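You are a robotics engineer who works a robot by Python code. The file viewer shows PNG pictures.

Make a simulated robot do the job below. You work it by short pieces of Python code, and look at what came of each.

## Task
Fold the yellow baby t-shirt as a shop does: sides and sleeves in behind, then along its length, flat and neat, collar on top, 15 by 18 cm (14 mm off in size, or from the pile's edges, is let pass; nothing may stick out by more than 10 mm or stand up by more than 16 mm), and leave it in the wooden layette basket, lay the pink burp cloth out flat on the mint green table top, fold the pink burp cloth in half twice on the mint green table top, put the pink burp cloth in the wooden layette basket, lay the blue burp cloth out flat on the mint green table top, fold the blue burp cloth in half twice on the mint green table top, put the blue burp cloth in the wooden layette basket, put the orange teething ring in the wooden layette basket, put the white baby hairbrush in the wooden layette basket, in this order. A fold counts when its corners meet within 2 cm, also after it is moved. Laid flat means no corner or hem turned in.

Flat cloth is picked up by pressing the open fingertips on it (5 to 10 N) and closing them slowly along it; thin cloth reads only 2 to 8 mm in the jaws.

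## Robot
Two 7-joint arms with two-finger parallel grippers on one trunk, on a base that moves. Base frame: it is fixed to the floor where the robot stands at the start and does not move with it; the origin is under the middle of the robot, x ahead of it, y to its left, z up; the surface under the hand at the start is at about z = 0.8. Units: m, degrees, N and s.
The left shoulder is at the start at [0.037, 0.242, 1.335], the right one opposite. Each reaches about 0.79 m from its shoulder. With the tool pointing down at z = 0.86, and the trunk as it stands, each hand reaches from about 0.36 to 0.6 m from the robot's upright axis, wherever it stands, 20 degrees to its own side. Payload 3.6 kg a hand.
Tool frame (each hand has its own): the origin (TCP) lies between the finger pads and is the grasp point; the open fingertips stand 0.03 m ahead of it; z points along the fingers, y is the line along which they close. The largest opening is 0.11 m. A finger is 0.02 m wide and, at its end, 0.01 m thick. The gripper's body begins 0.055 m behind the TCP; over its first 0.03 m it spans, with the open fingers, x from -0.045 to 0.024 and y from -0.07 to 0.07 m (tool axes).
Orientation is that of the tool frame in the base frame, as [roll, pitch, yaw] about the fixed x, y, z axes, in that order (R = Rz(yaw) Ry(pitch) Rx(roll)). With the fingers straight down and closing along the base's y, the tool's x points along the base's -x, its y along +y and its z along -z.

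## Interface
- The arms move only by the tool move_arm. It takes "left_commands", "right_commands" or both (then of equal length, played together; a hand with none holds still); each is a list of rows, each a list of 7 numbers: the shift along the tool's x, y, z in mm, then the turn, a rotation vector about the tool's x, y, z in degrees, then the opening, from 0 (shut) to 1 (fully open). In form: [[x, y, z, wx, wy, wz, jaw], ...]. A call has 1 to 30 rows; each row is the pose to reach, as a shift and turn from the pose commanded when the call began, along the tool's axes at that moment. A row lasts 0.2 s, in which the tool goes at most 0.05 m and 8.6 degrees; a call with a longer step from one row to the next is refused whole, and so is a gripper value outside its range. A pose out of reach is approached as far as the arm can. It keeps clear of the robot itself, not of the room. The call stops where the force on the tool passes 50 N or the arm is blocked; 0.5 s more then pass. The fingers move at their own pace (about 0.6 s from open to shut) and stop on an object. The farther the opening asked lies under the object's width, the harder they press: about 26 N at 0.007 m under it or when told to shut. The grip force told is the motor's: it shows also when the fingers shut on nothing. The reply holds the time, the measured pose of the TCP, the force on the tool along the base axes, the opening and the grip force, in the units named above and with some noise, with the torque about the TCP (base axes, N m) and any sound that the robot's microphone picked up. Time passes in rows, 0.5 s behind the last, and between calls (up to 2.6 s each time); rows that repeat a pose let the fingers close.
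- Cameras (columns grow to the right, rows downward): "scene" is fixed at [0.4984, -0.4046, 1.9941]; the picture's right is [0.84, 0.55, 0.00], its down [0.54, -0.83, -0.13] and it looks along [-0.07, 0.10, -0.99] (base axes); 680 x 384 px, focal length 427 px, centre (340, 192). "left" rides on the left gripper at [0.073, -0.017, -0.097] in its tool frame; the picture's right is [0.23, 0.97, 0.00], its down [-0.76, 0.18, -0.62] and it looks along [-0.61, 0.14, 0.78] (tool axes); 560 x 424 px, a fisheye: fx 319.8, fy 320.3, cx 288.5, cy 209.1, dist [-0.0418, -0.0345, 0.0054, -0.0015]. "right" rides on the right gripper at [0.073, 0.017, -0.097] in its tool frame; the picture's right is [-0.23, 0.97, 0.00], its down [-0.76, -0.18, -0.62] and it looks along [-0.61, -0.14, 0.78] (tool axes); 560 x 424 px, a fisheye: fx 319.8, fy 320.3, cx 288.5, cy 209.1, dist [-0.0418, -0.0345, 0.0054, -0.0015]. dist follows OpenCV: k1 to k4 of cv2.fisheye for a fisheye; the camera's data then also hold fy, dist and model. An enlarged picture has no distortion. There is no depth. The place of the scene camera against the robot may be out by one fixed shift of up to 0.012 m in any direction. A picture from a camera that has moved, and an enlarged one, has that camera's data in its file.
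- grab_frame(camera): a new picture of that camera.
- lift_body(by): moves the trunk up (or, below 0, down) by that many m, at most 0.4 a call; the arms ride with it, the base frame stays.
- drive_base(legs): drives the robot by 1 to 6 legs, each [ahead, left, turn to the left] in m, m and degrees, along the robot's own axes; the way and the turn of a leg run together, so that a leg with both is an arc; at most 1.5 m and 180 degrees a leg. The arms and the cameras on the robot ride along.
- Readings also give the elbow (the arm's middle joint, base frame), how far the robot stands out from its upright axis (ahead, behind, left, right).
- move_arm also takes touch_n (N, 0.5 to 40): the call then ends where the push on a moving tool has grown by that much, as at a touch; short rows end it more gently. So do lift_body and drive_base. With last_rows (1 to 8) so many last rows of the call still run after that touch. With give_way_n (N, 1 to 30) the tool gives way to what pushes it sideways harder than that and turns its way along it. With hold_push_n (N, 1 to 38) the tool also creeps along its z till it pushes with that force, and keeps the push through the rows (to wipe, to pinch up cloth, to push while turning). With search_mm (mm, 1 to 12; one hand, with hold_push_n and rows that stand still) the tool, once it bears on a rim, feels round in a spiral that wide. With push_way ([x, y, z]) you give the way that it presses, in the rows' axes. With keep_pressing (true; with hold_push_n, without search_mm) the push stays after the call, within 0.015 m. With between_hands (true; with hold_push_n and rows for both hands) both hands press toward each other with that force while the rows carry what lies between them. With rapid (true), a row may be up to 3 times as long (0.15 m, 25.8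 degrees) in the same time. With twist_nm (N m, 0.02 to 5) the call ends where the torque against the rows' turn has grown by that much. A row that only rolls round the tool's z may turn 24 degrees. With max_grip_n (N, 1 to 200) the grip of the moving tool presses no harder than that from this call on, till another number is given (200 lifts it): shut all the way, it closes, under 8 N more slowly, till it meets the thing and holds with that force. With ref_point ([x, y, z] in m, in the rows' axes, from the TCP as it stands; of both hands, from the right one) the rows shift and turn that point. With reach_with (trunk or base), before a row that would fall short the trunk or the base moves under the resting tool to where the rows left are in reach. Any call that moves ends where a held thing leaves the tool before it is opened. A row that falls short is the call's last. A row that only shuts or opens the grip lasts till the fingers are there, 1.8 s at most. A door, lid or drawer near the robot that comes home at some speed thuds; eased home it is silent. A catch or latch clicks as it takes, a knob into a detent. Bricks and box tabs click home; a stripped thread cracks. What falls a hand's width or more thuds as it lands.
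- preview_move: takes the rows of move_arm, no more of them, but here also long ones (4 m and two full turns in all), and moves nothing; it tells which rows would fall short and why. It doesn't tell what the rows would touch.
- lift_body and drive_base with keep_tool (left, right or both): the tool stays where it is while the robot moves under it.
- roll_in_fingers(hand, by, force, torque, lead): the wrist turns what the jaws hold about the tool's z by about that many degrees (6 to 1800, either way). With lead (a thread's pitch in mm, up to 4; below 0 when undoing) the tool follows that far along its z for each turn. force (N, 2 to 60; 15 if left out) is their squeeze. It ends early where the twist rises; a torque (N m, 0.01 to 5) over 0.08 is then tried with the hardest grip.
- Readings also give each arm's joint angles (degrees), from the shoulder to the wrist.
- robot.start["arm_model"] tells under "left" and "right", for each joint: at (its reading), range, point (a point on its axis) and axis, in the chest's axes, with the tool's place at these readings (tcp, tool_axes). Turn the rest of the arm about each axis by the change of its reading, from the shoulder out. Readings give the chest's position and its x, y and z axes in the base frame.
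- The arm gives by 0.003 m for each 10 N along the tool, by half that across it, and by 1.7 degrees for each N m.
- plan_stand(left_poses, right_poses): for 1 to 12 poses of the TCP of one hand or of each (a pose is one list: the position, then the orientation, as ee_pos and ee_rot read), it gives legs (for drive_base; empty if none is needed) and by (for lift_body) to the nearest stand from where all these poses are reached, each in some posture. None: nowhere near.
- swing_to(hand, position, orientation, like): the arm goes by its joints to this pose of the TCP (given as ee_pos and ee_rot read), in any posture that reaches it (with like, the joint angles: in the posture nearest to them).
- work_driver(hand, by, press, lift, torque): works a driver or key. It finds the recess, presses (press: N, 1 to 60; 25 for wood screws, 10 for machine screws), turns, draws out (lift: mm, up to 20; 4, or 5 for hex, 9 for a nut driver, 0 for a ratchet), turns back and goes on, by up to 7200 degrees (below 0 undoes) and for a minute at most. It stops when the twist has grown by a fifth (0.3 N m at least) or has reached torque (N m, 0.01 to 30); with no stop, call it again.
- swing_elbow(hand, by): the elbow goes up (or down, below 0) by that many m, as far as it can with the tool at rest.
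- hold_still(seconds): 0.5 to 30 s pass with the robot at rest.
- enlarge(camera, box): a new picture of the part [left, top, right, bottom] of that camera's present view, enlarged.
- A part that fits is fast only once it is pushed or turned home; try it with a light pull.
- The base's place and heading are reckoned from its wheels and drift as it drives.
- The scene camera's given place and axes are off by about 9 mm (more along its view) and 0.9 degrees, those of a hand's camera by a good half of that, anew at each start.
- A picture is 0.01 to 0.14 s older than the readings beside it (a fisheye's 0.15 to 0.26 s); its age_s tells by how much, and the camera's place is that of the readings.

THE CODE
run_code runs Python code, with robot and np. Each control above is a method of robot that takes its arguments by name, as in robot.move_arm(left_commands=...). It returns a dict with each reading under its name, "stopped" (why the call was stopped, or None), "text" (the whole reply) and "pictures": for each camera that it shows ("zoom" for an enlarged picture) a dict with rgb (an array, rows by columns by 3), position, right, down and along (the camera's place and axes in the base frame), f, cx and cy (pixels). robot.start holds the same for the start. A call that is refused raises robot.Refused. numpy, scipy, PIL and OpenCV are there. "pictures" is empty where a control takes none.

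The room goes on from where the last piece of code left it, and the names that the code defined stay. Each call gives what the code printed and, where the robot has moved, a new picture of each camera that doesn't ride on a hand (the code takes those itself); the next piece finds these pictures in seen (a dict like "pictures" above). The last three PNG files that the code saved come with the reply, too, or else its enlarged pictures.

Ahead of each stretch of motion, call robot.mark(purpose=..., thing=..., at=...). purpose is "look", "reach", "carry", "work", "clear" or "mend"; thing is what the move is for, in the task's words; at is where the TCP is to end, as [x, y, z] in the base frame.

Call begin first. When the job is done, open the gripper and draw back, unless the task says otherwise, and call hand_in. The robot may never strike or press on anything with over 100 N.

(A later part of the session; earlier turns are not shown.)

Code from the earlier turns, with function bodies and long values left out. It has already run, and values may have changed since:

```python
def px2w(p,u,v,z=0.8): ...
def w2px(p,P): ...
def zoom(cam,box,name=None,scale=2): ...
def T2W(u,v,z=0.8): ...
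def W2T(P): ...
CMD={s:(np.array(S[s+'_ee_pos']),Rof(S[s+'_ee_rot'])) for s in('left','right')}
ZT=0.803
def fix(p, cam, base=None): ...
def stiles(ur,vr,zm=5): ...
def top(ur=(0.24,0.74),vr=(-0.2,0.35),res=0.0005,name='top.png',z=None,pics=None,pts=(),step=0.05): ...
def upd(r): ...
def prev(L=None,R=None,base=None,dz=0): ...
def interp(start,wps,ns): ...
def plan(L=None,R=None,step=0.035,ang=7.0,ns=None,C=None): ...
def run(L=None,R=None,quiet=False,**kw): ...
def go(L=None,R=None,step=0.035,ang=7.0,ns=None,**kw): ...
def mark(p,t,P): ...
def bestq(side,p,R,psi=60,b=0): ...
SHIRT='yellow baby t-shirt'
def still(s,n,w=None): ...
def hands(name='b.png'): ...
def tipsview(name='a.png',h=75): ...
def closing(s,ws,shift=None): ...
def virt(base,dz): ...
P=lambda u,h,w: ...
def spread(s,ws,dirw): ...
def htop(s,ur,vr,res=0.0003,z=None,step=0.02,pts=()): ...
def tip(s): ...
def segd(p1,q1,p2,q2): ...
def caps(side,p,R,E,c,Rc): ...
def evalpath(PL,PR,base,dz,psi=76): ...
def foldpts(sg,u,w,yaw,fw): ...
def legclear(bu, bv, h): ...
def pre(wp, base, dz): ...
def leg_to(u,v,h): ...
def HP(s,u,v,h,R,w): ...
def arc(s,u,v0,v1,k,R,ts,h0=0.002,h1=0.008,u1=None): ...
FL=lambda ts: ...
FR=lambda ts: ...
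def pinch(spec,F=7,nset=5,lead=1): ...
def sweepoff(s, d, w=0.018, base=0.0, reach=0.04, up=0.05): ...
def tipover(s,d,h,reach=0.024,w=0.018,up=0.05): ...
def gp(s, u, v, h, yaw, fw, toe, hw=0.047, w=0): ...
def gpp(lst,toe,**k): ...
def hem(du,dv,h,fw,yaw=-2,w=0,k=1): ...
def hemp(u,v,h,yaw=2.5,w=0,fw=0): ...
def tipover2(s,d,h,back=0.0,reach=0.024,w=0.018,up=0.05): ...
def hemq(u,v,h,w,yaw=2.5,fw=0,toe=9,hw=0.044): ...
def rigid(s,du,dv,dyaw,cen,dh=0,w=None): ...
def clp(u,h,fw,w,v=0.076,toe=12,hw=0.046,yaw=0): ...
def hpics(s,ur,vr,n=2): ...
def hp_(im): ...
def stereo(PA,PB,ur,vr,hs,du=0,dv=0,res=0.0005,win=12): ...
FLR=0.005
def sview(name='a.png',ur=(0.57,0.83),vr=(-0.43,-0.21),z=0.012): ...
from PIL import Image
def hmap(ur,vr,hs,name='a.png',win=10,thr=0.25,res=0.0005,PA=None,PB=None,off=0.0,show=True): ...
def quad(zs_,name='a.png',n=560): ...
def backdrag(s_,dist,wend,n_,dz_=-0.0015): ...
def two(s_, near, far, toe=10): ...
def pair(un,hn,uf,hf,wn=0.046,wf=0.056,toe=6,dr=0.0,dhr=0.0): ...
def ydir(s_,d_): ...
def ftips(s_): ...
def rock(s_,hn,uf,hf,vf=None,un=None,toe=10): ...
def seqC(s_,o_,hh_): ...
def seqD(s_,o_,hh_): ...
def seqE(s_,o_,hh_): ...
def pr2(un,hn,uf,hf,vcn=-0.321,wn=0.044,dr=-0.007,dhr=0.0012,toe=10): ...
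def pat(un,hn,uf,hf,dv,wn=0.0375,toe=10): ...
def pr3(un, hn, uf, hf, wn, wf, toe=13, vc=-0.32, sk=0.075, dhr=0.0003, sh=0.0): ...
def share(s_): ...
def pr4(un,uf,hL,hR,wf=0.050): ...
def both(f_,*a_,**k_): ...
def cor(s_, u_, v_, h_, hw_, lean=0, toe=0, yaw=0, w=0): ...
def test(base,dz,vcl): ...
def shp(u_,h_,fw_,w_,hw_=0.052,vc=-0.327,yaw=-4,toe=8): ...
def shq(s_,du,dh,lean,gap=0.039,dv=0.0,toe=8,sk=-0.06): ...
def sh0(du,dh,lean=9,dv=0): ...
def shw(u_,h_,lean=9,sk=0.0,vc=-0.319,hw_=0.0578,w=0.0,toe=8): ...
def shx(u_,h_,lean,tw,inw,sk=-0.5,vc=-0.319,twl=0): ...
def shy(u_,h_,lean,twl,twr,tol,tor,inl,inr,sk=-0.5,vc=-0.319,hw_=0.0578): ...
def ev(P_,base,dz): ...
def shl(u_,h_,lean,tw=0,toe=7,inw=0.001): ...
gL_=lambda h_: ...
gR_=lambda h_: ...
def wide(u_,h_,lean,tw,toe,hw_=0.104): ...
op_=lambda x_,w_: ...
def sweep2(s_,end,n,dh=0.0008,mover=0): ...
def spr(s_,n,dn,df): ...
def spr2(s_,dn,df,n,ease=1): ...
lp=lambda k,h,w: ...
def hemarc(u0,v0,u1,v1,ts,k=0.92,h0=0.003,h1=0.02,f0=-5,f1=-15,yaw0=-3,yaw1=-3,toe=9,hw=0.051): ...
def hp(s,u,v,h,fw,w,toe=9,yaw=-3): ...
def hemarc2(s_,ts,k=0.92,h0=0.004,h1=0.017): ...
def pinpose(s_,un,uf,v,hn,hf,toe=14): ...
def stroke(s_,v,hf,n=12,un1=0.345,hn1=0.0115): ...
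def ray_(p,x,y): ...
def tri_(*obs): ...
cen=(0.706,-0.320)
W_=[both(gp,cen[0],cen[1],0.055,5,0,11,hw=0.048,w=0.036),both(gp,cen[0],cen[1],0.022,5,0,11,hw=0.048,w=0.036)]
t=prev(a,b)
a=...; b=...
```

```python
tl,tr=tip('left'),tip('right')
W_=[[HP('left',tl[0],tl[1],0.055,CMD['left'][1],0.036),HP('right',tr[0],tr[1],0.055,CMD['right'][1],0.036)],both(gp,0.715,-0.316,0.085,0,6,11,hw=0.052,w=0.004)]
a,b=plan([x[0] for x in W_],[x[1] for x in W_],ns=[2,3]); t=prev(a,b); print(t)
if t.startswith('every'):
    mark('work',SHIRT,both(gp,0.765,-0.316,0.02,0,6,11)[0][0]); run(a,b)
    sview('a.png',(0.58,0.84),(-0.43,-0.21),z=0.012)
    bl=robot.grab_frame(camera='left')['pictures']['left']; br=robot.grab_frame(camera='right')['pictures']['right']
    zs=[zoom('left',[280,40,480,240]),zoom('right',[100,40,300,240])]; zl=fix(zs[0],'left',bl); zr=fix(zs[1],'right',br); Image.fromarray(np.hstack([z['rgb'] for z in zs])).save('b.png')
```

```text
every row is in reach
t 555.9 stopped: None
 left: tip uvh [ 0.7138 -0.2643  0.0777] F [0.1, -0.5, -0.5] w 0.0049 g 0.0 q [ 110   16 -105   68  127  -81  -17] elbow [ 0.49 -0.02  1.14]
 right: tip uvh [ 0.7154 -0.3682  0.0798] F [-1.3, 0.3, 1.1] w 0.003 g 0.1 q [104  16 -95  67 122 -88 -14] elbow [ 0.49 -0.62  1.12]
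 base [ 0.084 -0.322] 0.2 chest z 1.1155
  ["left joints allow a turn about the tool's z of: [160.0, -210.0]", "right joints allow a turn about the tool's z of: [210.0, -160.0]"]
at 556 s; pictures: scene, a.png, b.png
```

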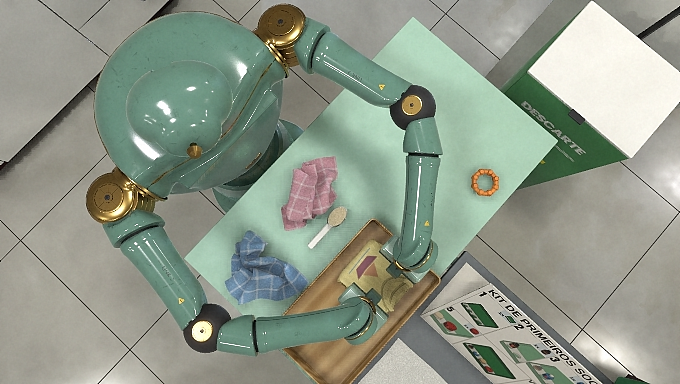

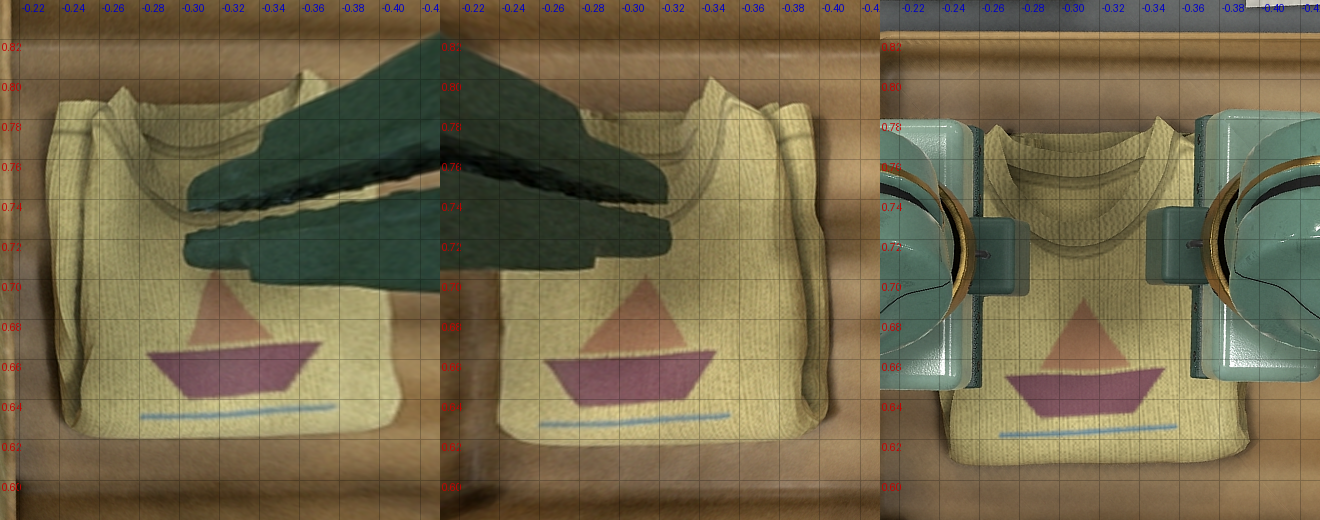

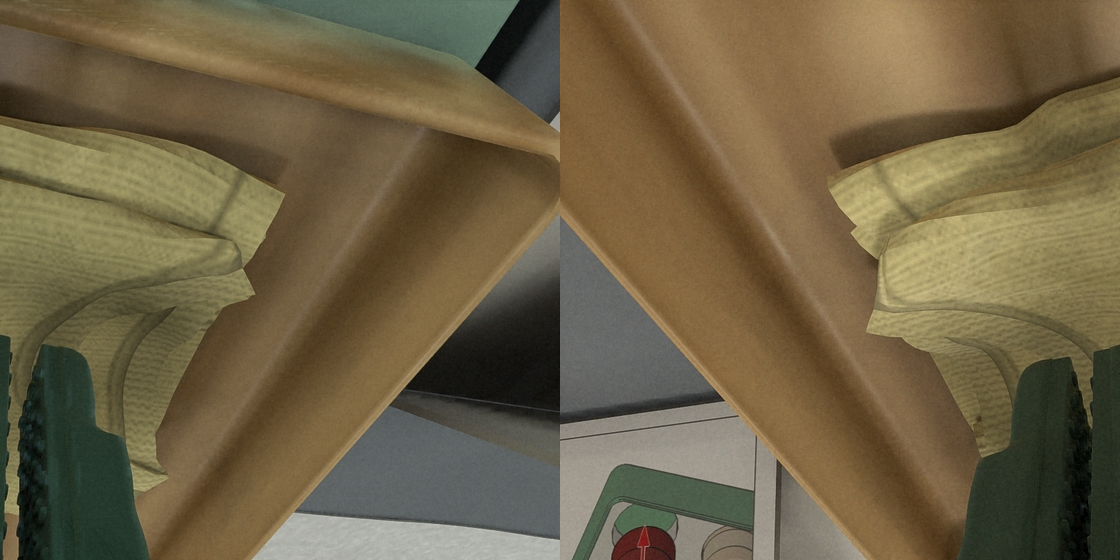

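```python
PN={'left':(0.678,-0.272),'right':(0.678,-0.362)}; FE={'left':(0.778,-0.262),'right':(0.778,-0.367)}
def stk(s_,t,hp_,hf):
    n_=np.array(PN[s_]); e_=np.array(FE[s_]); d_=(e_-n_)/np.linalg.norm(e_-n_); f_=n_+d_*0.012+(e_-n_-d_*0.012)*t
    return two(s_,(n_[0],n_[1],hp_),(f_[0],f_[1],hf),11)
L=[stk('left',0,0.05,0.051),stk('left',0,0.019,0.020)]; R=[stk('right',0,0.05,0.051),stk('right',0,0.021,0.022)]
a,b=plan(L,R,ns=[2,3]); t=prev(a+[stk('left',1,0.013,0.016)],b+[stk('right',1,0.015,0.017)]); print(t,evalpath(a,b,None,0))
if t.startswith('every'):
    run(a,b,quiet=True); run(still('left',7),still('right',7),hold_push_n=6); print(ftips('left'),ftips('right'))
```

```text
every row is in reach (40, np.float64(0.025), 72, np.float64(0.296))
t 559.2 stopped: None
 left: tip uvh [ 0.6845 -0.2722  0.0092] F [-0.2, 0.5, 4.8] w 0.0078 g 0.1 q [ 105   16 -110   75  118  -70   -9] elbow [ 0.49 -0.02  1.12]
 right: tip uvh [ 0.6844 -0.3608  0.0127] F [-1.4, -0.3, 2.3] w 0.008 g 0.1 q [  99   17 -100   74  113  -79   -8] elbow [ 0.49 -0.63  1.09]
 base [ 0.084 -0.322] 0.2 chest z 1.1161
  ["left joints allow a turn about the tool's z of: [170.0, -200.0]", "right joints allow a turn about the tool's z of: [210.0, -170.0]"]
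[array([ 0.6787, -0.2727,  0.0135]), array([ 0.6904, -0.2716,  0.0145])] [array([ 0.6784, -0.3605,  0.0156]), array([ 0.6903, -0.3611,  0.0167])]
at 559 s; pictures: scene
```

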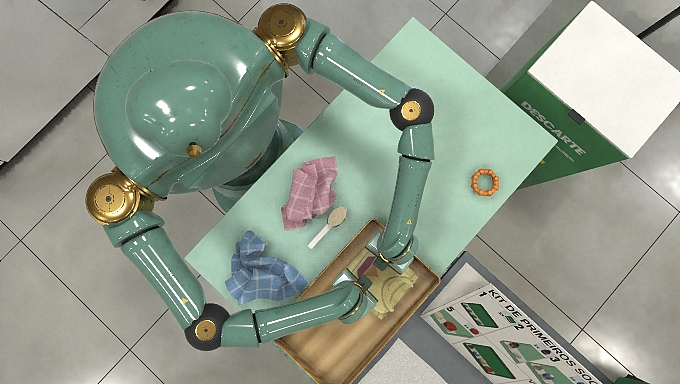

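```python
HPn={'left':0.0116,'right':0.0124}; HF={'left':(0.0165,0.0160),'right':(0.0185,0.0175)}
def stks(s_,ts_): return [stk(s_,t,HPn[s_],HPn[s_]+0.002+(HF[s_][0]-HPn[s_]-0.002)*min(1,t*5)+(HF[s_][1]-HF[s_][0])*t) for t in ts_]
ts=np.r_[0,0,np.linspace(0.08,0.5,6)]
run(stks('left',ts),stks('right',ts)); print(ftips('left'),ftips('right')); sview('a.png',(0.58,0.84),(-0.43,-0.21),z=0.012)
```

```text
t 561.3 stopped: None
 left: tip uvh [ 0.7053 -0.2702  0.0103] F [-2.0, -0.1, 6.6] w 0.0522 g 0.4 q [ 103   14 -108   68  121  -73  -14] elbow [ 0.49 -0.03  1.11]
 right: tip uvh [ 0.7049 -0.3635  0.0132] F [-2.0, 0.0, 4.4] w 0.0527 g 0.4 q [ 98  15 -98  68 114 -80 -12] elbow [ 0.49 -0.61  1.08]
 base [ 0.084 -0.322] 0.2 chest z 1.1162
  ["left joints allow a turn about the tool's z of: [160.0, -210.0]", "right joints allow a turn about the tool's z of: [210.0, -160.0]"]
[array([ 0.6774, -0.2729,  0.013 ]), array([ 0.7332, -0.2674,  0.0171])] [array([ 0.6767, -0.3621,  0.014 ]), array([ 0.7331, -0.3649,  0.0194])]
at 563 s; pictures: scene, a.png
```

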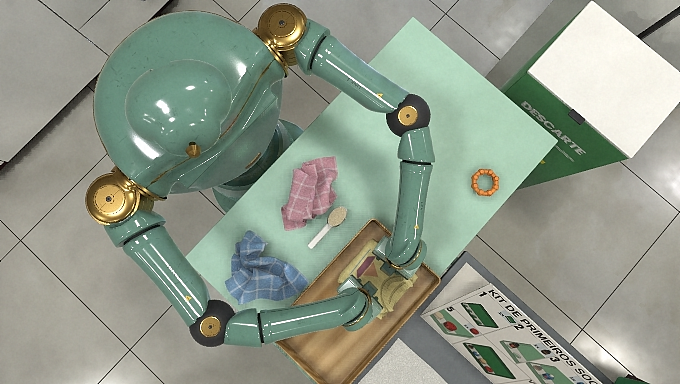

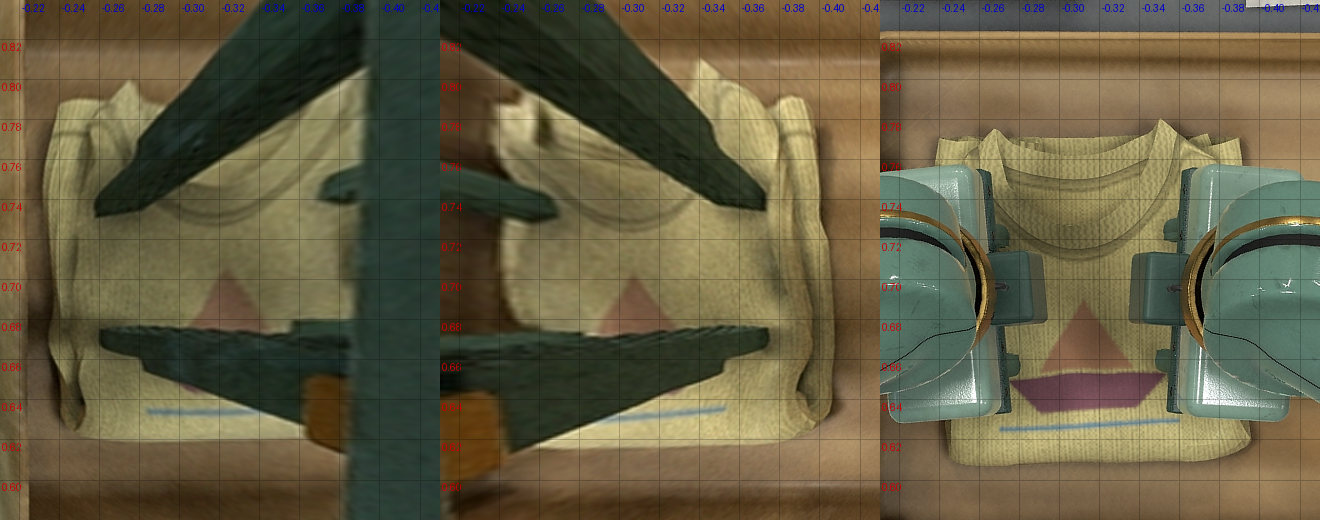

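```python
HF={'left':(0.0180,0.0135),'right':(0.0215,0.0140)}
ts=np.linspace(0.57,1.0,7)
run(stks('left',ts),stks('right',ts)); print(ftips('left'),ftips('right')); sview('c.png',(0.58,0.84),(-0.43,-0.21),z=0.012)
up=lambda s_,dv,dh,w=None: rigid(s_,0,dv,0,(0.7,-0.3),dh,w)
W_=[[up('left',0.002,0.012),up('right',-0.002,0.012)],[up('left',0.003,0.04),up('right',-0.003,0.04)],both(gp,0.655,-0.316,0.10,0,6,6,hw=0.075,w=0.03)]
a,b=plan([x[0] for x in W_],[x[1] for x in W_],ns=[2,1,3]); t=prev(a,b); print(t)
if t.startswith('every'):
    mark('clear',SHIRT,a[-1][0]); run(a,b); sview('a.png',(0.58,0.84),(-0.43,-0.21),z=0.012); Hm,Sc=hmap((0.60,0.82),(-0.42,-0.22),np.arange(0.0,0.04,0.001),name='b.png',off=0.0042-FLR)
```

```text
t 567.5 stopped: None
 left: tip uvh [ 0.7263 -0.267   0.0086] F [-2.2, 0.0, 9.0] w 0.0967 g 0.6 q [ 100   10 -105   54  127  -79  -21] elbow [ 0.49 -0.05  1.09]
 right: tip uvh [ 0.7273 -0.3644  0.0097] F [-2.9, -0.1, 6.9] w 0.0964 g 0.7 q [ 96   8 -95  49 122 -87 -22] elbow [ 0.49 -0.57  1.07]
 base [ 0.084 -0.322] 0.2 chest z 1.1163
  ["left joints allow a turn about the tool's z of: [160.0, -210.0]", "right joints allow a turn about the tool's z of: [210.0, -150.0]"]
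[array([ 0.6762, -0.2723,  0.0125]), array([ 0.7763, -0.2617,  0.0142])] [array([ 0.6772, -0.3618,  0.0129]), array([ 0.7775, -0.367 ,  0.0136])]
every row is in reach
!!  left off by 0.0049
t 571.4 stopped: None
 left: tip uvh [ 0.6568 -0.2411  0.0906] F [-0.2, -0.3, -0.1] w 0.0304 g 0.1 q [ 117   22 -110   89  123  -80   -4] elbow [0.47 0.02 1.17]
 right: tip uvh [ 0.6564 -0.391   0.0933] F [-1.0, 0.3, 1.1] w 0.0298 g 0.1 q [ 110   23 -100   88  119  -89    1] elbow [ 0.48 -0.66  1.14]
 base [ 0.084 -0.322] 0.2 chest z 1.1163
  ["left joints allow a turn about the tool's z of: [180.0, -200.0]", "right joints allow a turn about the tool's z of: [200.0, -190.0]"]
du -0.002 0.144
     -23 -24 -25 -26 -27 -28 -29 -30 -31 -32 -33 -34 -35 -36 -37 -38 -39 -40 -41
0.81   .  38  36   .  29  30  29  29  28  29  28  26  26  26  25   .  30  25   .
0.80   .   .   .   .   .   4  38  38  38  37  38  13  38  34   .   .   .   .   .
0.79   .   .   .   .   .   .   .   .   .   .  11  13  13  16   .   .   .   .  17
0.78   .   .   .   .   .   .   .   .   .   .   .  23  23  31   .   .  21  21   .
0.77   .   .   .  17  14   .   .   .   .  -1   .   .   .   .   .   1  21   .  38
0.76   .  27   .   .   .  26   .  -1   .   .   .   .   .   .   .   .  18   .   .
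0.75   .   .   .   .  38  37   .   .   .   .   .   .  34   .   .   .   .   .   .
0.74   .   .   .   .   .  17  11   .   .   .   .   .   .   .   .   .   .   .   .
0.73  18  29   .  38   .  31   .   .   .   .   .   .   .   .   .   .   .  12  11
0.72  18  28  17   .  32   .   .   .   .   .  15   .   .   .   .   .  19  11  11
0.71   8   9  17  18  32   .   .   .   .   .  17   7   .   .   .   .  20  12  11
0.70   8   9  17  32  32   .   .   .   .  38  16   9   .   .   .  22  20  12  11
0.69   9   9  17  17   .   .   .   .  14  15  16   .   .   .  21   .  20  12  11
0.68  20   9  10  17  38   .   5   0   0   7  17  17  17   .  38   .  19  12  12
0.67  20  20  10   .  21  21  19   1   6   9  12  17  17  21  20   .  20  12  12
0.66   .   .  19   .  22  22  22  20   8  12  15  17  22  22   .   .   .   .   .
0.65   .   .   .   .   .   .   .   .   .   .   .   .   .   .   .   .   .   .   .
0.64   .   .   .   .   .   .   .   .   .   .   .   .   .   .   .   .   .   .   .
0.63   .   .   .   .   .   .   .   .   .  16  24  21   .   .   .   .   .  30  37
0.62   .   .   .   .   .  -1   2  11  -1   .   .   .   .   .  29  22   .   .  30
0.61   .   .  17   .   .  -1  -1   9  -1  -1   .   .   .   .  28  20   .   .  -1
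at 571 s; pictures: scene, c.png, a.png, b.png
```

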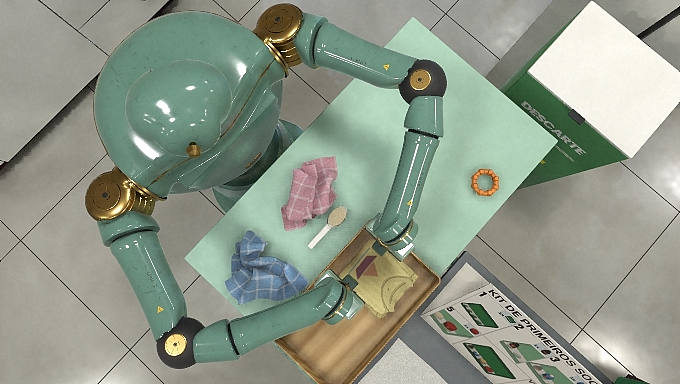

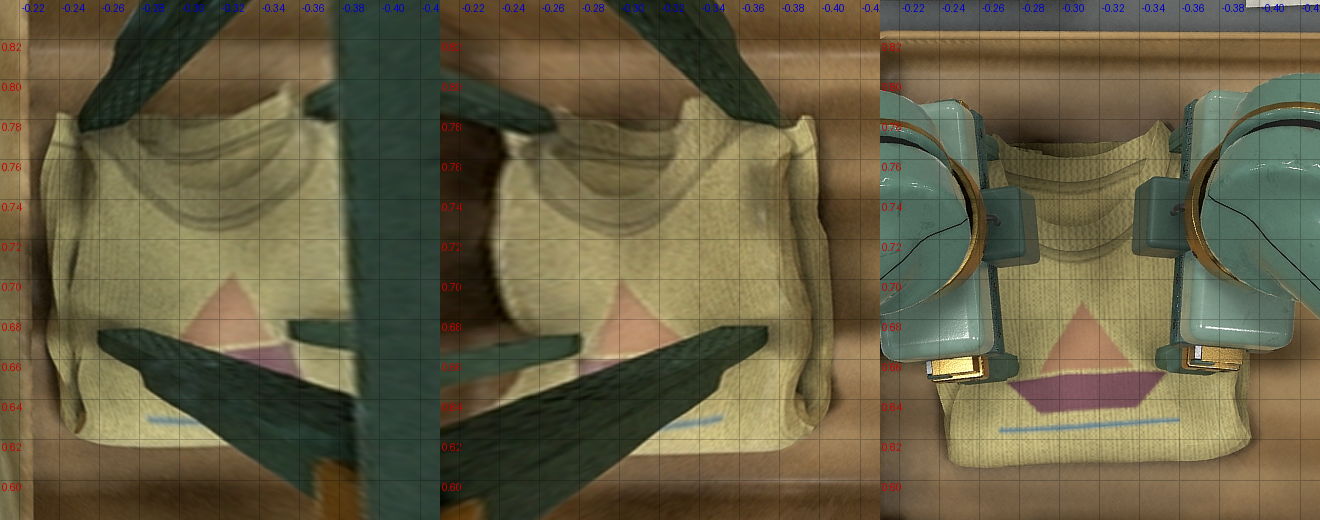

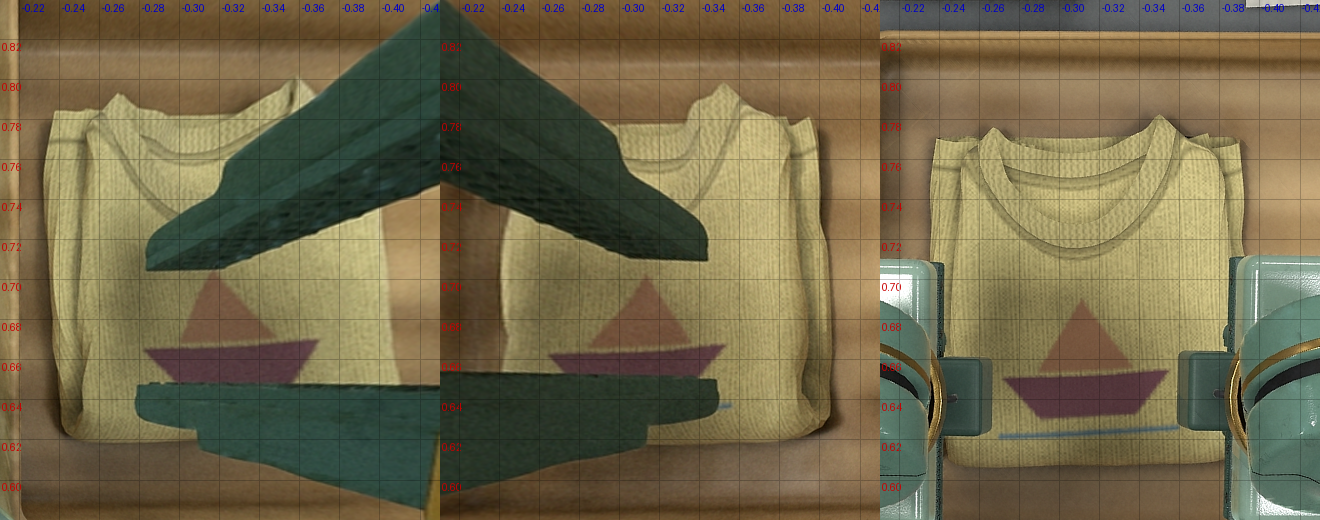

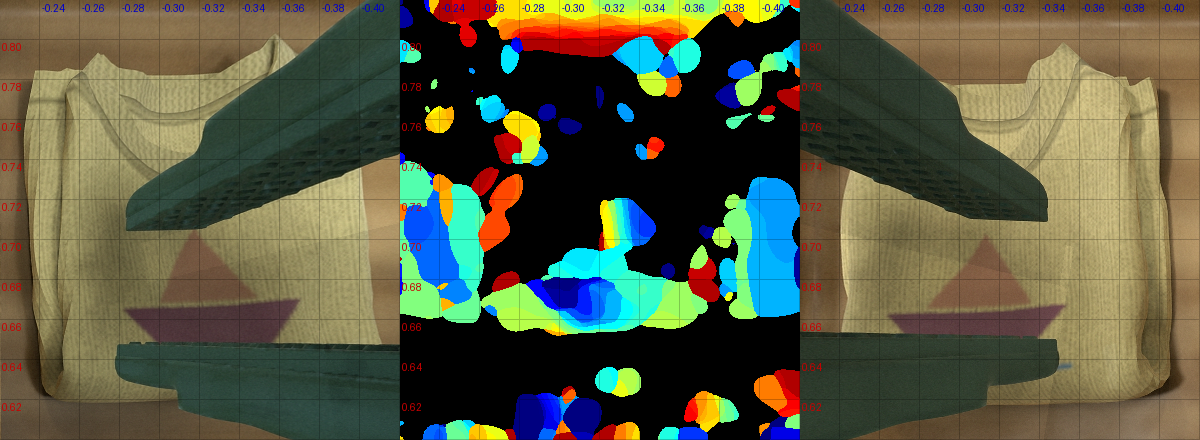

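```python
PN2={'left':(0.741,-0.268),'right':(0.743,-0.364)}; FE2={'left':(0.641,-0.270),'right':(0.643,-0.366)}
def stn(s_,t,hp_,hn):
    f_=np.array(PN2[s_]); e_=np.array(FE2[s_]); d_=(e_-f_)/np.linalg.norm(e_-f_); n_=f_+d_*0.012+(e_-f_-d_*0.012)*t
    return two(s_,(n_[0],n_[1],hn),(f_[0],f_[1],hp_),11)
HPn={'left':0.0112,'right':0.0118}
def stns(s_):
    o=[stn(s_,0,0.05,0.051),stn(s_,0,0.020,0.021),stn(s_,0,HPn[s_],HPn[s_]+0.001),stn(s_,0.2,HPn[s_],HPn[s_]+0.0055),stn(s_,0.8,HPn[s_],HPn[s_]+0.005),stn(s_,1,HPn[s_],HPn[s_]+0.0005)]
    return o+[o[-1]]
a,b=plan(stns('left'),stns('right'),ns=[3,2,3,3,7,3,2]); t=prev(a,b); print(t,evalpath(a,b,None,0))
if t.startswith('every'):
    mark('work',SHIRT,a[-1][0]); r=run(a[:8],b[:8]); 
    if max(r['left_ft_force'][2],r['right_ft_force'][2])<15:
        run(a[8:],b[8:]); print(ftips('left'),ftips('right')); sview('a.png',(0.58,0.84),(-0.43,-0.21),z=0.012)
```

```text
right hand would fall short: row 11 (row 11: the arm is stretched; short by 0.001 m and 3.0 degrees; another posture of the arm reaches the last pose; with reach_with the robot looks for a place from which the rows are in reach) (-99, 0, 0, 0)
at 571 s; pictures: scene
```

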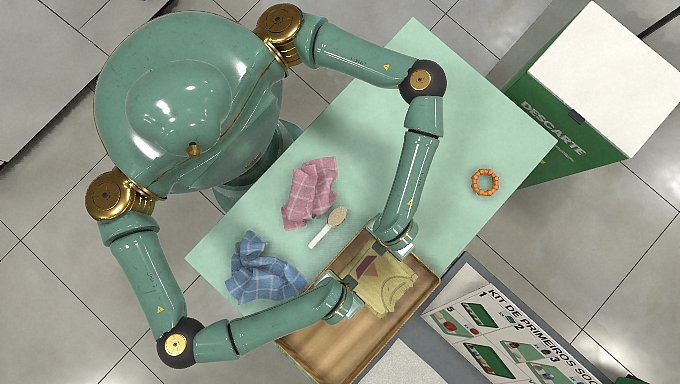

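```python
PN2={'left':(0.732,-0.268),'right':(0.733,-0.364)}
def stns(s_):
    o=[stn(s_,0.25,0.05,0.053),stn(s_,0.25,0.020,0.0235),stn(s_,0.25,HPn[s_],HPn[s_]+0.0038),stn(s_,0.5,HPn[s_],HPn[s_]+0.0052),stn(s_,0.8,HPn[s_],HPn[s_]+0.005),stn(s_,1,HPn[s_],HPn[s_]+0.0005)]
    return o+[o[-1]]
a,b=plan(stns('left'),stns('right'),ns=[3,2,3,3,4,3,2]); t=prev(a,b); print(t,evalpath(a,b,None,0))
if t.startswith('every'):
    mark('work',SHIRT,a[-1][0]); r=run(a[:8],b[:8]); 
    if max(r['left_ft_force'][2],r['right_ft_force'][2])<15:
        run(a[8:],b[8:]); print(ftips('left'),ftips('right')); sview('a.png',(0.58,0.84),(-0.43,-0.21),z=0.012)
```

```text
every row is in reach (25, np.float64(0.038), 36, np.float64(0.294))
t 573.6 stopped: None
 left: tip uvh [ 0.7157 -0.2681  0.0099] F [-0.5, 0.1, 5.5] w 0.0271 g 0.0 q [  98    4 -103   41  138  -92  -28] elbow [ 0.49 -0.08  1.08]
 right: tip uvh [ 0.716  -0.3641  0.0112] F [-0.4, -0.9, 4.3] w 0.0266 g 0.0 q [ 95   2 -93  36 132 -99 -28] elbow [ 0.49 -0.54  1.07]
 base [ 0.084 -0.322] 0.2 chest z 1.1165
  ["left joints allow a turn about the tool's z of: [150.0, -210.0]", "right joints allow a turn about the tool's z of: [210.0, -150.0]"]
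t 576.1 stopped: None
 left: tip uvh [ 0.6875 -0.2694  0.0082] F [2.2, -1.1, 7.1] w 0.0866 g 0.1 q [ 103   14 -109   67  127  -76  -18] elbow [ 0.49 -0.03  1.11]
 right: tip uvh [ 0.6888 -0.3646  0.0092] F [0.6, -0.6, 5.1] w 0.086 g 0.0 q [ 98  14 -98  65 122 -84 -17] elbow [ 0.49 -0.61  1.08]
 base [ 0.084 -0.322] 0.2 chest z 1.1153
  ["left joints allow a turn about the tool's z of: [160.0, -210.0]", "right joints allow a turn about the tool's z of: [210.0, -160.0]"]
[array([ 0.6422, -0.2704,  0.0132]), array([ 0.7328, -0.2683,  0.0127])] [array([ 0.6438, -0.3655,  0.0129]), array([ 0.7338, -0.3637,  0.0125])]
at 576 s; pictures: scene, a.png
```

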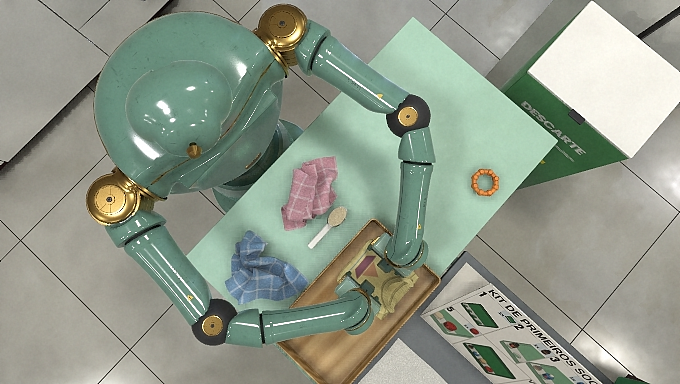

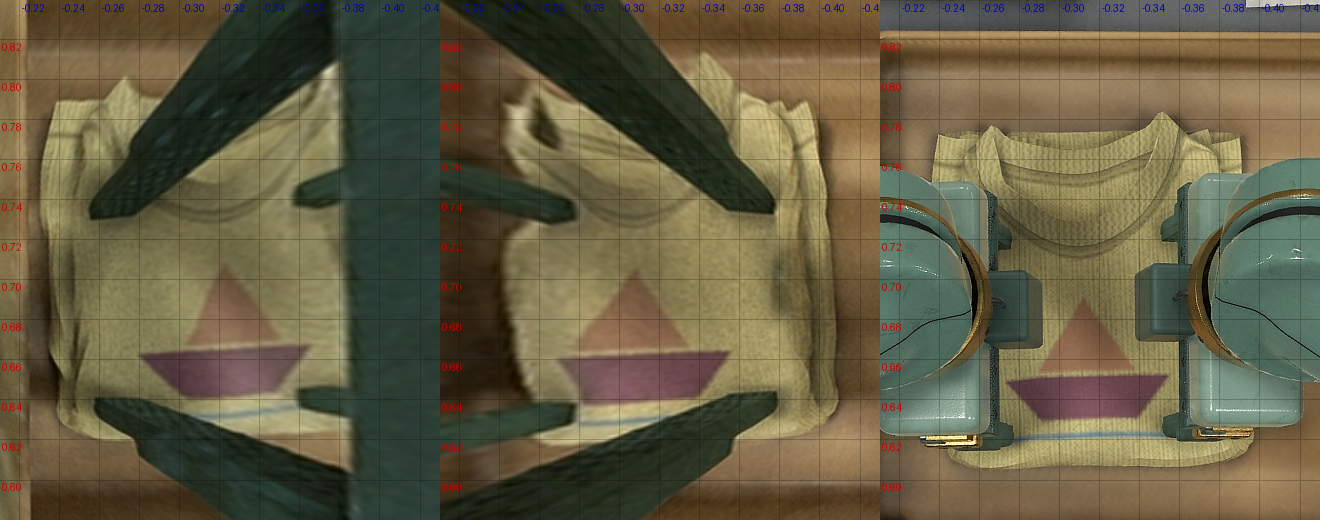

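```python
W_=[[up('left',0,0.03),up('right',0,0.03)],both(gp,0.64,-0.316,0.115,0,4,4,hw=0.085,w=0.03)]
a,b=plan([x[0] for x in W_],[x[1] for x in W_],ns=[2,3]); t=prev(a,b); print(t)
if t.startswith('every'):
    mark('clear',SHIRT,a[-1][0]); run(a,b); sview('a.png',(0.58,0.84),(-0.43,-0.21),z=0.012)
    top((0.30,0.55),(-0.43,-0.11),0.0003,'top.png',step=0.02,pics=stiles((0.30,0.55),(-0.43,-0.11),6))
```

```text
every row is in reach
t 577.8 stopped: None
 left: tip uvh [ 0.639  -0.2308  0.1071] F [0.0, -0.3, -0.5] w 0.03 g 0.1 q [ 120   23 -112   91  129  -84   -3] elbow [0.47 0.02 1.19]
 right: tip uvh [ 0.6402 -0.4013  0.1101] F [-1.3, 0.4, 1.0] w 0.0304 g 0.0 q [ 114   24 -102   90  126  -93    2] elbow [ 0.47 -0.66  1.16]
 base [ 0.084 -0.322] 0.2 chest z 1.1157
  ["left joints allow a turn about the tool's z of: [210.0, -200.0]", "right joints allow a turn about the tool's z of: [200.0, -210.0]"]
at 578 s; pictures: scene, a.png, top.png
```

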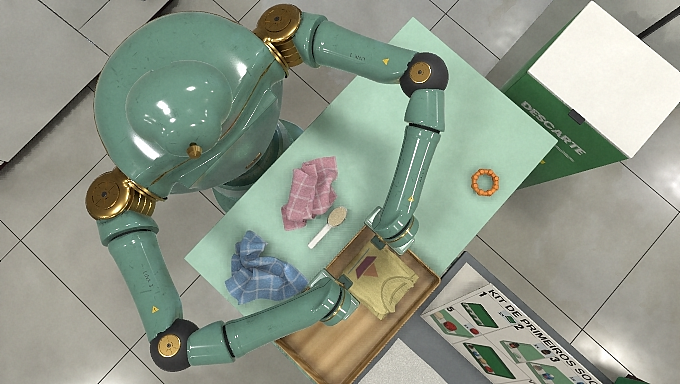

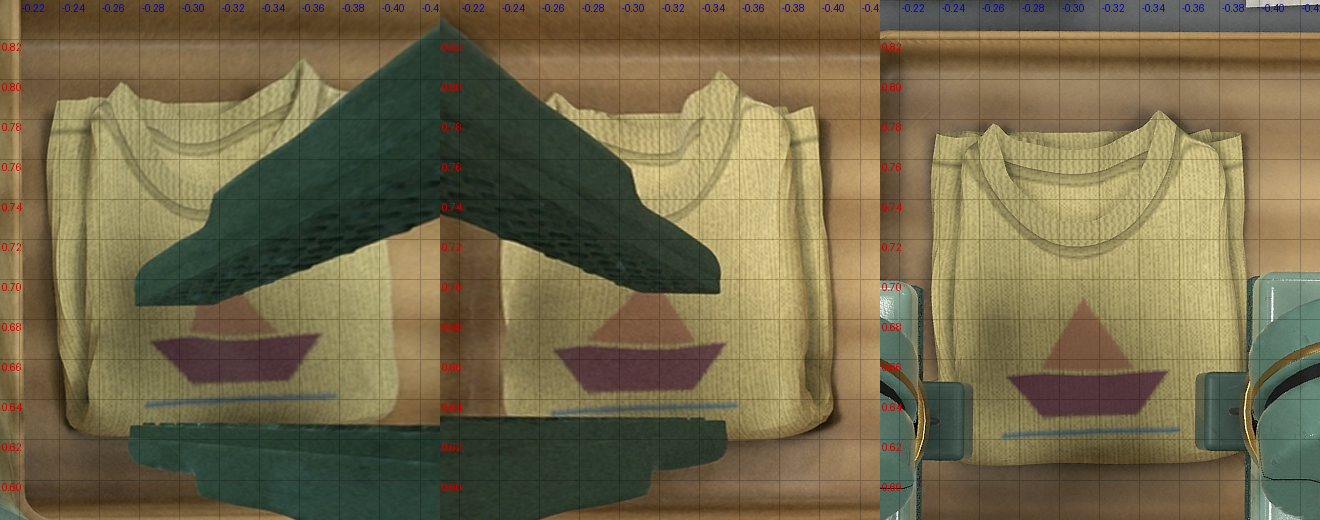

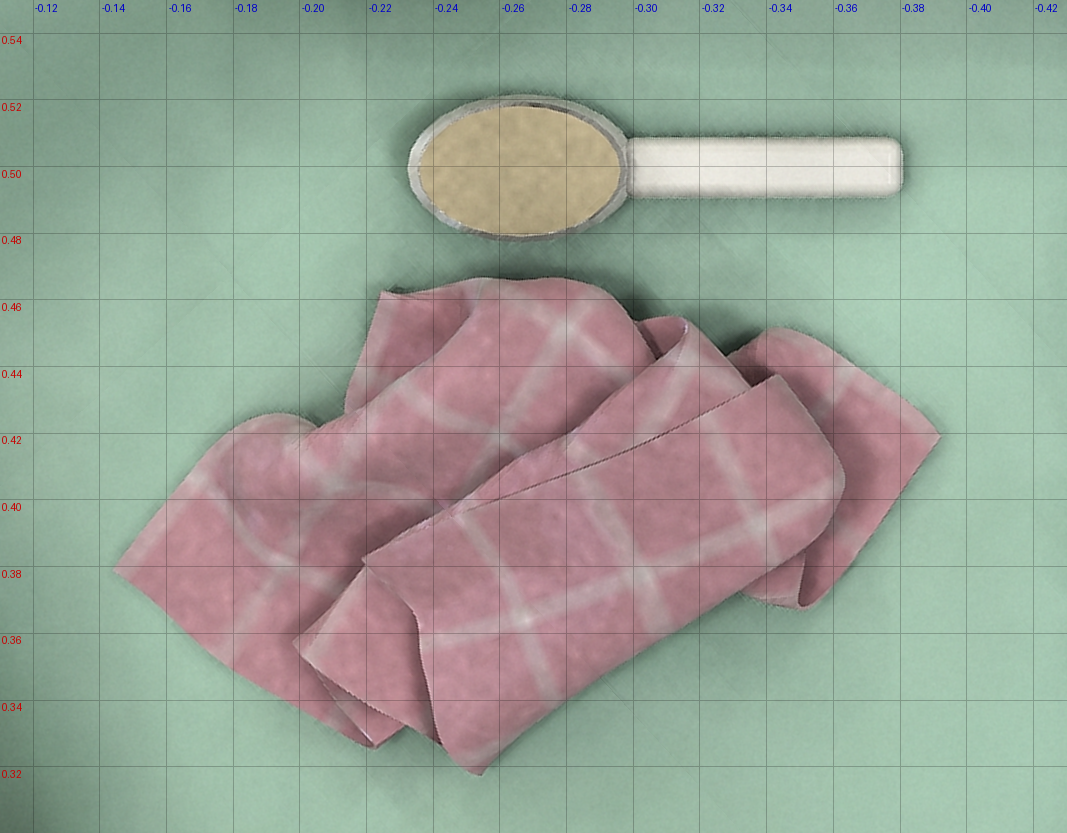

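```python
P_=hands('b.png')
def boxof(s_,pts_,m=8):
    uv=w2px(P_[s_],np.array([T2W(u_,v_,ZT+h_) for u_,v_,h_ in pts_])); print(s_,np.round(uv)); return [max(0,uv[:,0].min()-m),max(0,uv[:,1].min()-m),min(560,uv[:,0].max()+m),min(424,uv[:,1].max()+m)]
pk=[(0.39,-0.145,0),(0.47,-0.225,0),(0.43,-0.395,0),(0.325,-0.255,0),(0.39,-0.22,0.03)]
for s_ in('left','right'): boxof(s_,pk)
```

```text
left [[ 30.  -4.]
 [ 81.  61.]
 [ 71. 206.]
 [ -6.  99.]
 [  6.  77.]]
right [[510. 249.]
 [475. 216.]
 [526.  75.]
 [564. 183.]
 [535. 228.]]
at 578 s; pictures: b.png
```

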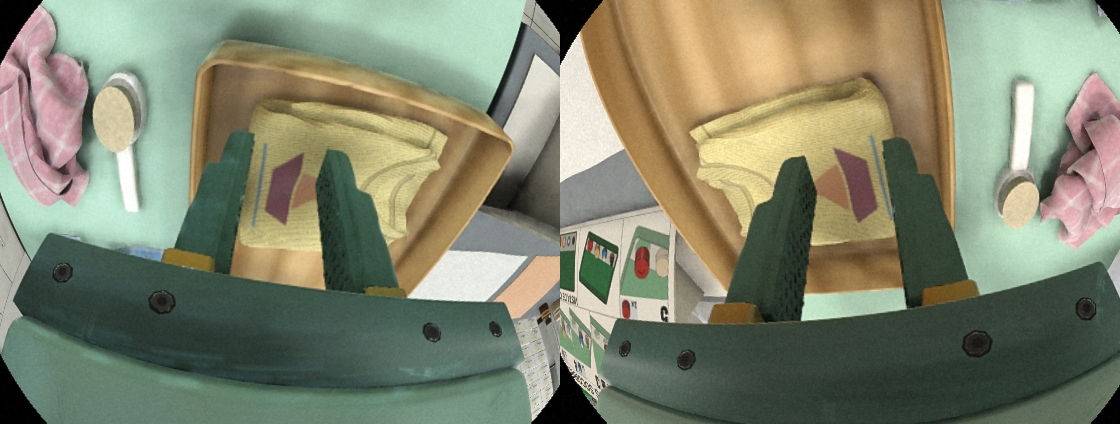

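```python
zl_=zoom('left',[0,10,150,210],'a.png'); zr_=zoom('right',[440,70,560,260],'b.png')
```

```text
at 578 s; pictures: a.png, b.png
```

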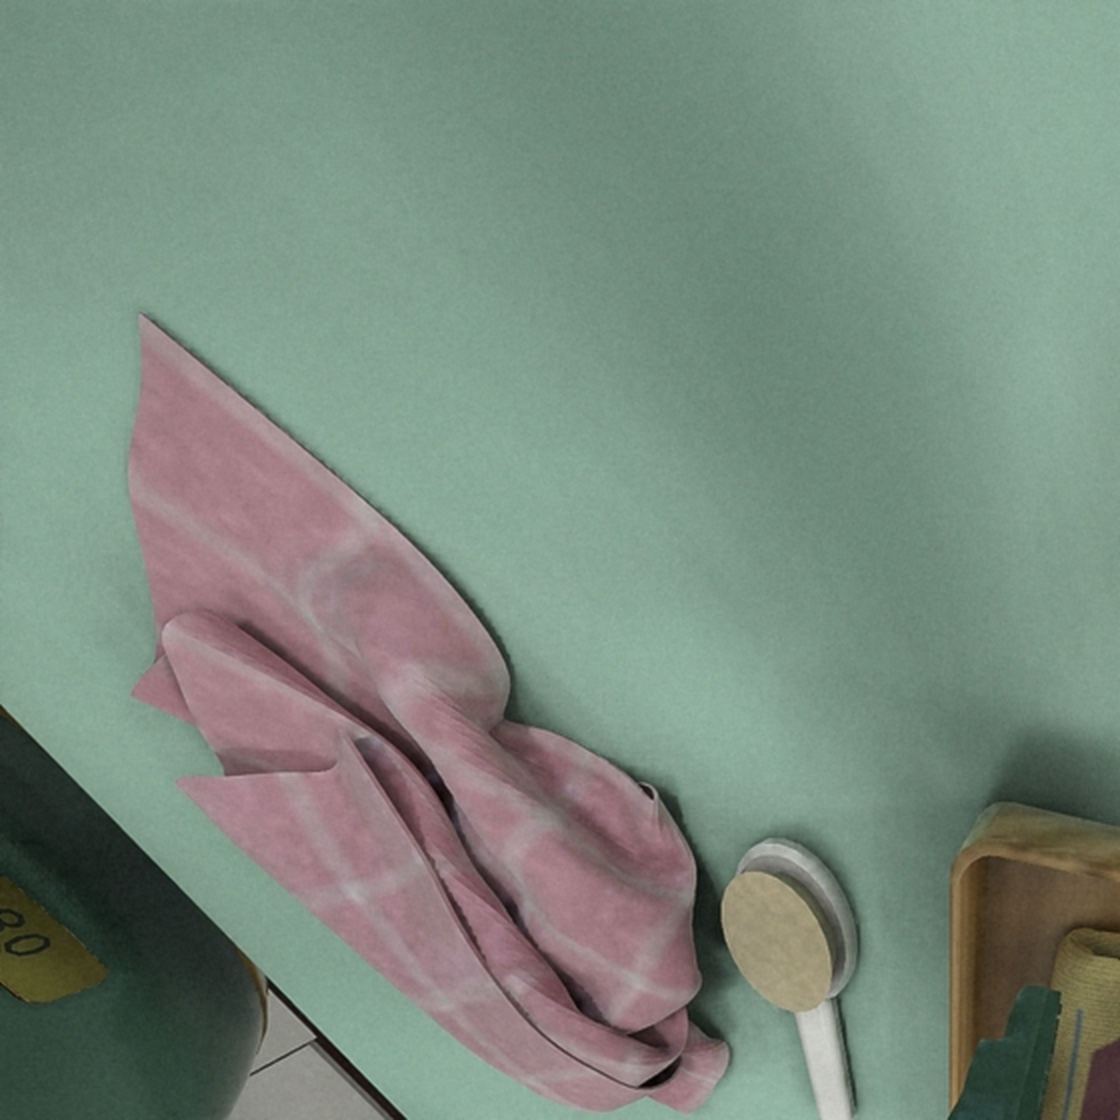

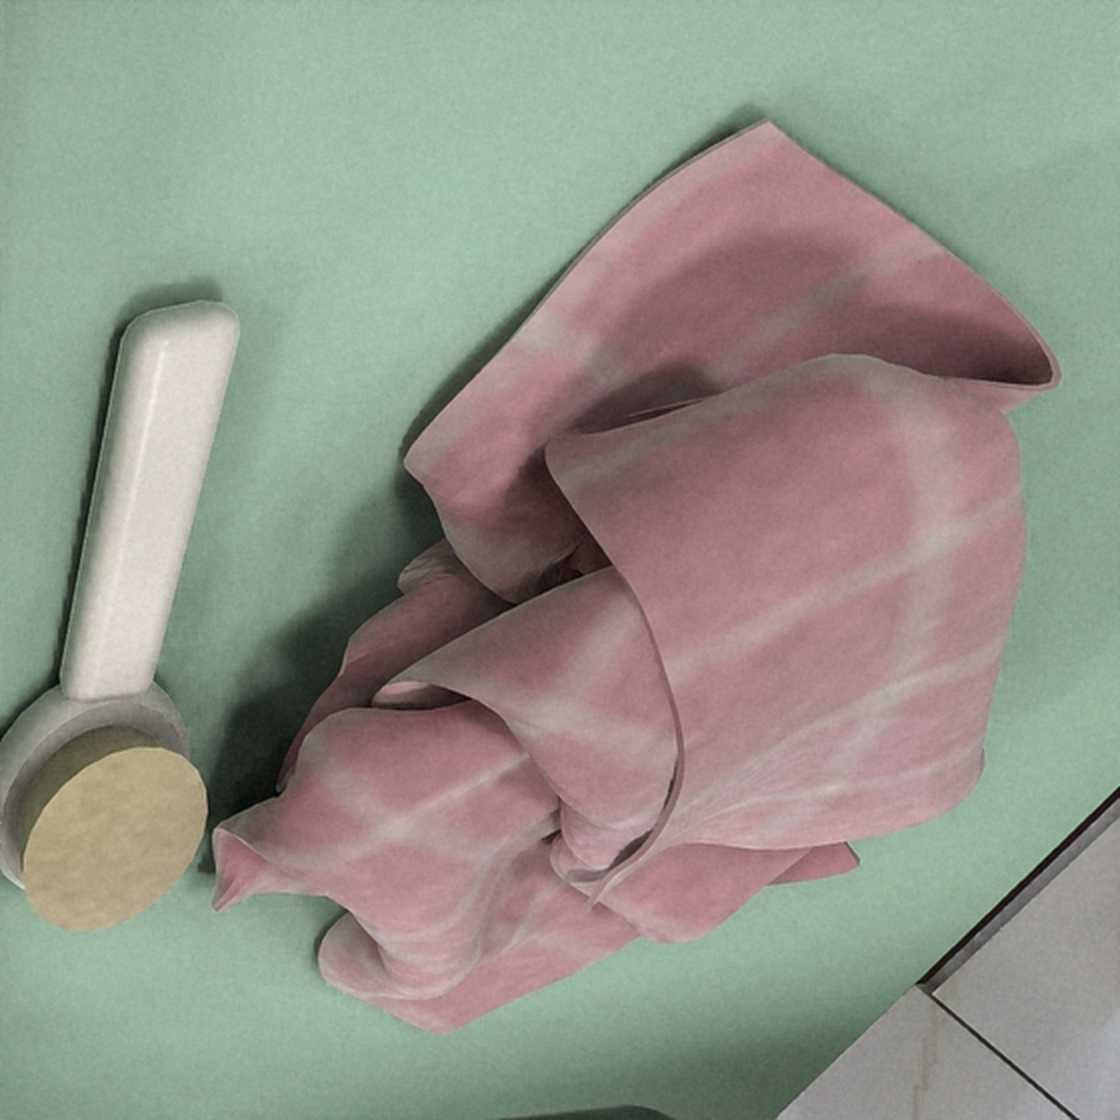

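```python
zl=fix(zl_,'left',P_['left']); zr=fix(zr_,'right',P_['right']); print(zl['rgb'].shape,zr['rgb'].shape)
k=zl['rgb'].shape[0]/1120
for n_,pl,pr in(('A',(340,733),(585,912)),('E',(655,787),(215,910)),('C',(141,313),(445,1035)),('fold',(132,695),(858,865)),('fold2',(177,779),(975,790)),('cross',(352,895),(930,680))):
    print(n_,tri_((zl,pl[0]*k,pl[1]*k),(zr,pr[0]*k,pr[1]*k)))
print('D',W2T(px2w(zr,769*k,122*k,ZT)))
top((0.30,0.60),(-0.66,-0.40),0.0003,'top.png',step=0.02,pics=stiles((0.30,0.60),(-0.66,-0.40),6));
```

```text
(560, 560, 3) (560, 560, 3)
A (array([ 0.3933, -0.2275,  0.018 ]), np.float64(0.0012))
E (array([ 0.4717, -0.2273,  0.0054]), np.float64(0.0023))
C (array([ 0.3854, -0.1485, -0.0033]), np.float64(0.0014))
fold (array([ 0.3372, -0.2311,  0.014 ]), np.float64(0.0014))
fold2 (array([ 0.33  , -0.2548,  0.015 ]), np.float64(0.0022))
cross (array([ 0.3556, -0.288 ,  0.0139]), np.float64(0.0021))
D [ 0.4258 -0.3995  0.803 ]
at 578 s; pictures: top.png
```

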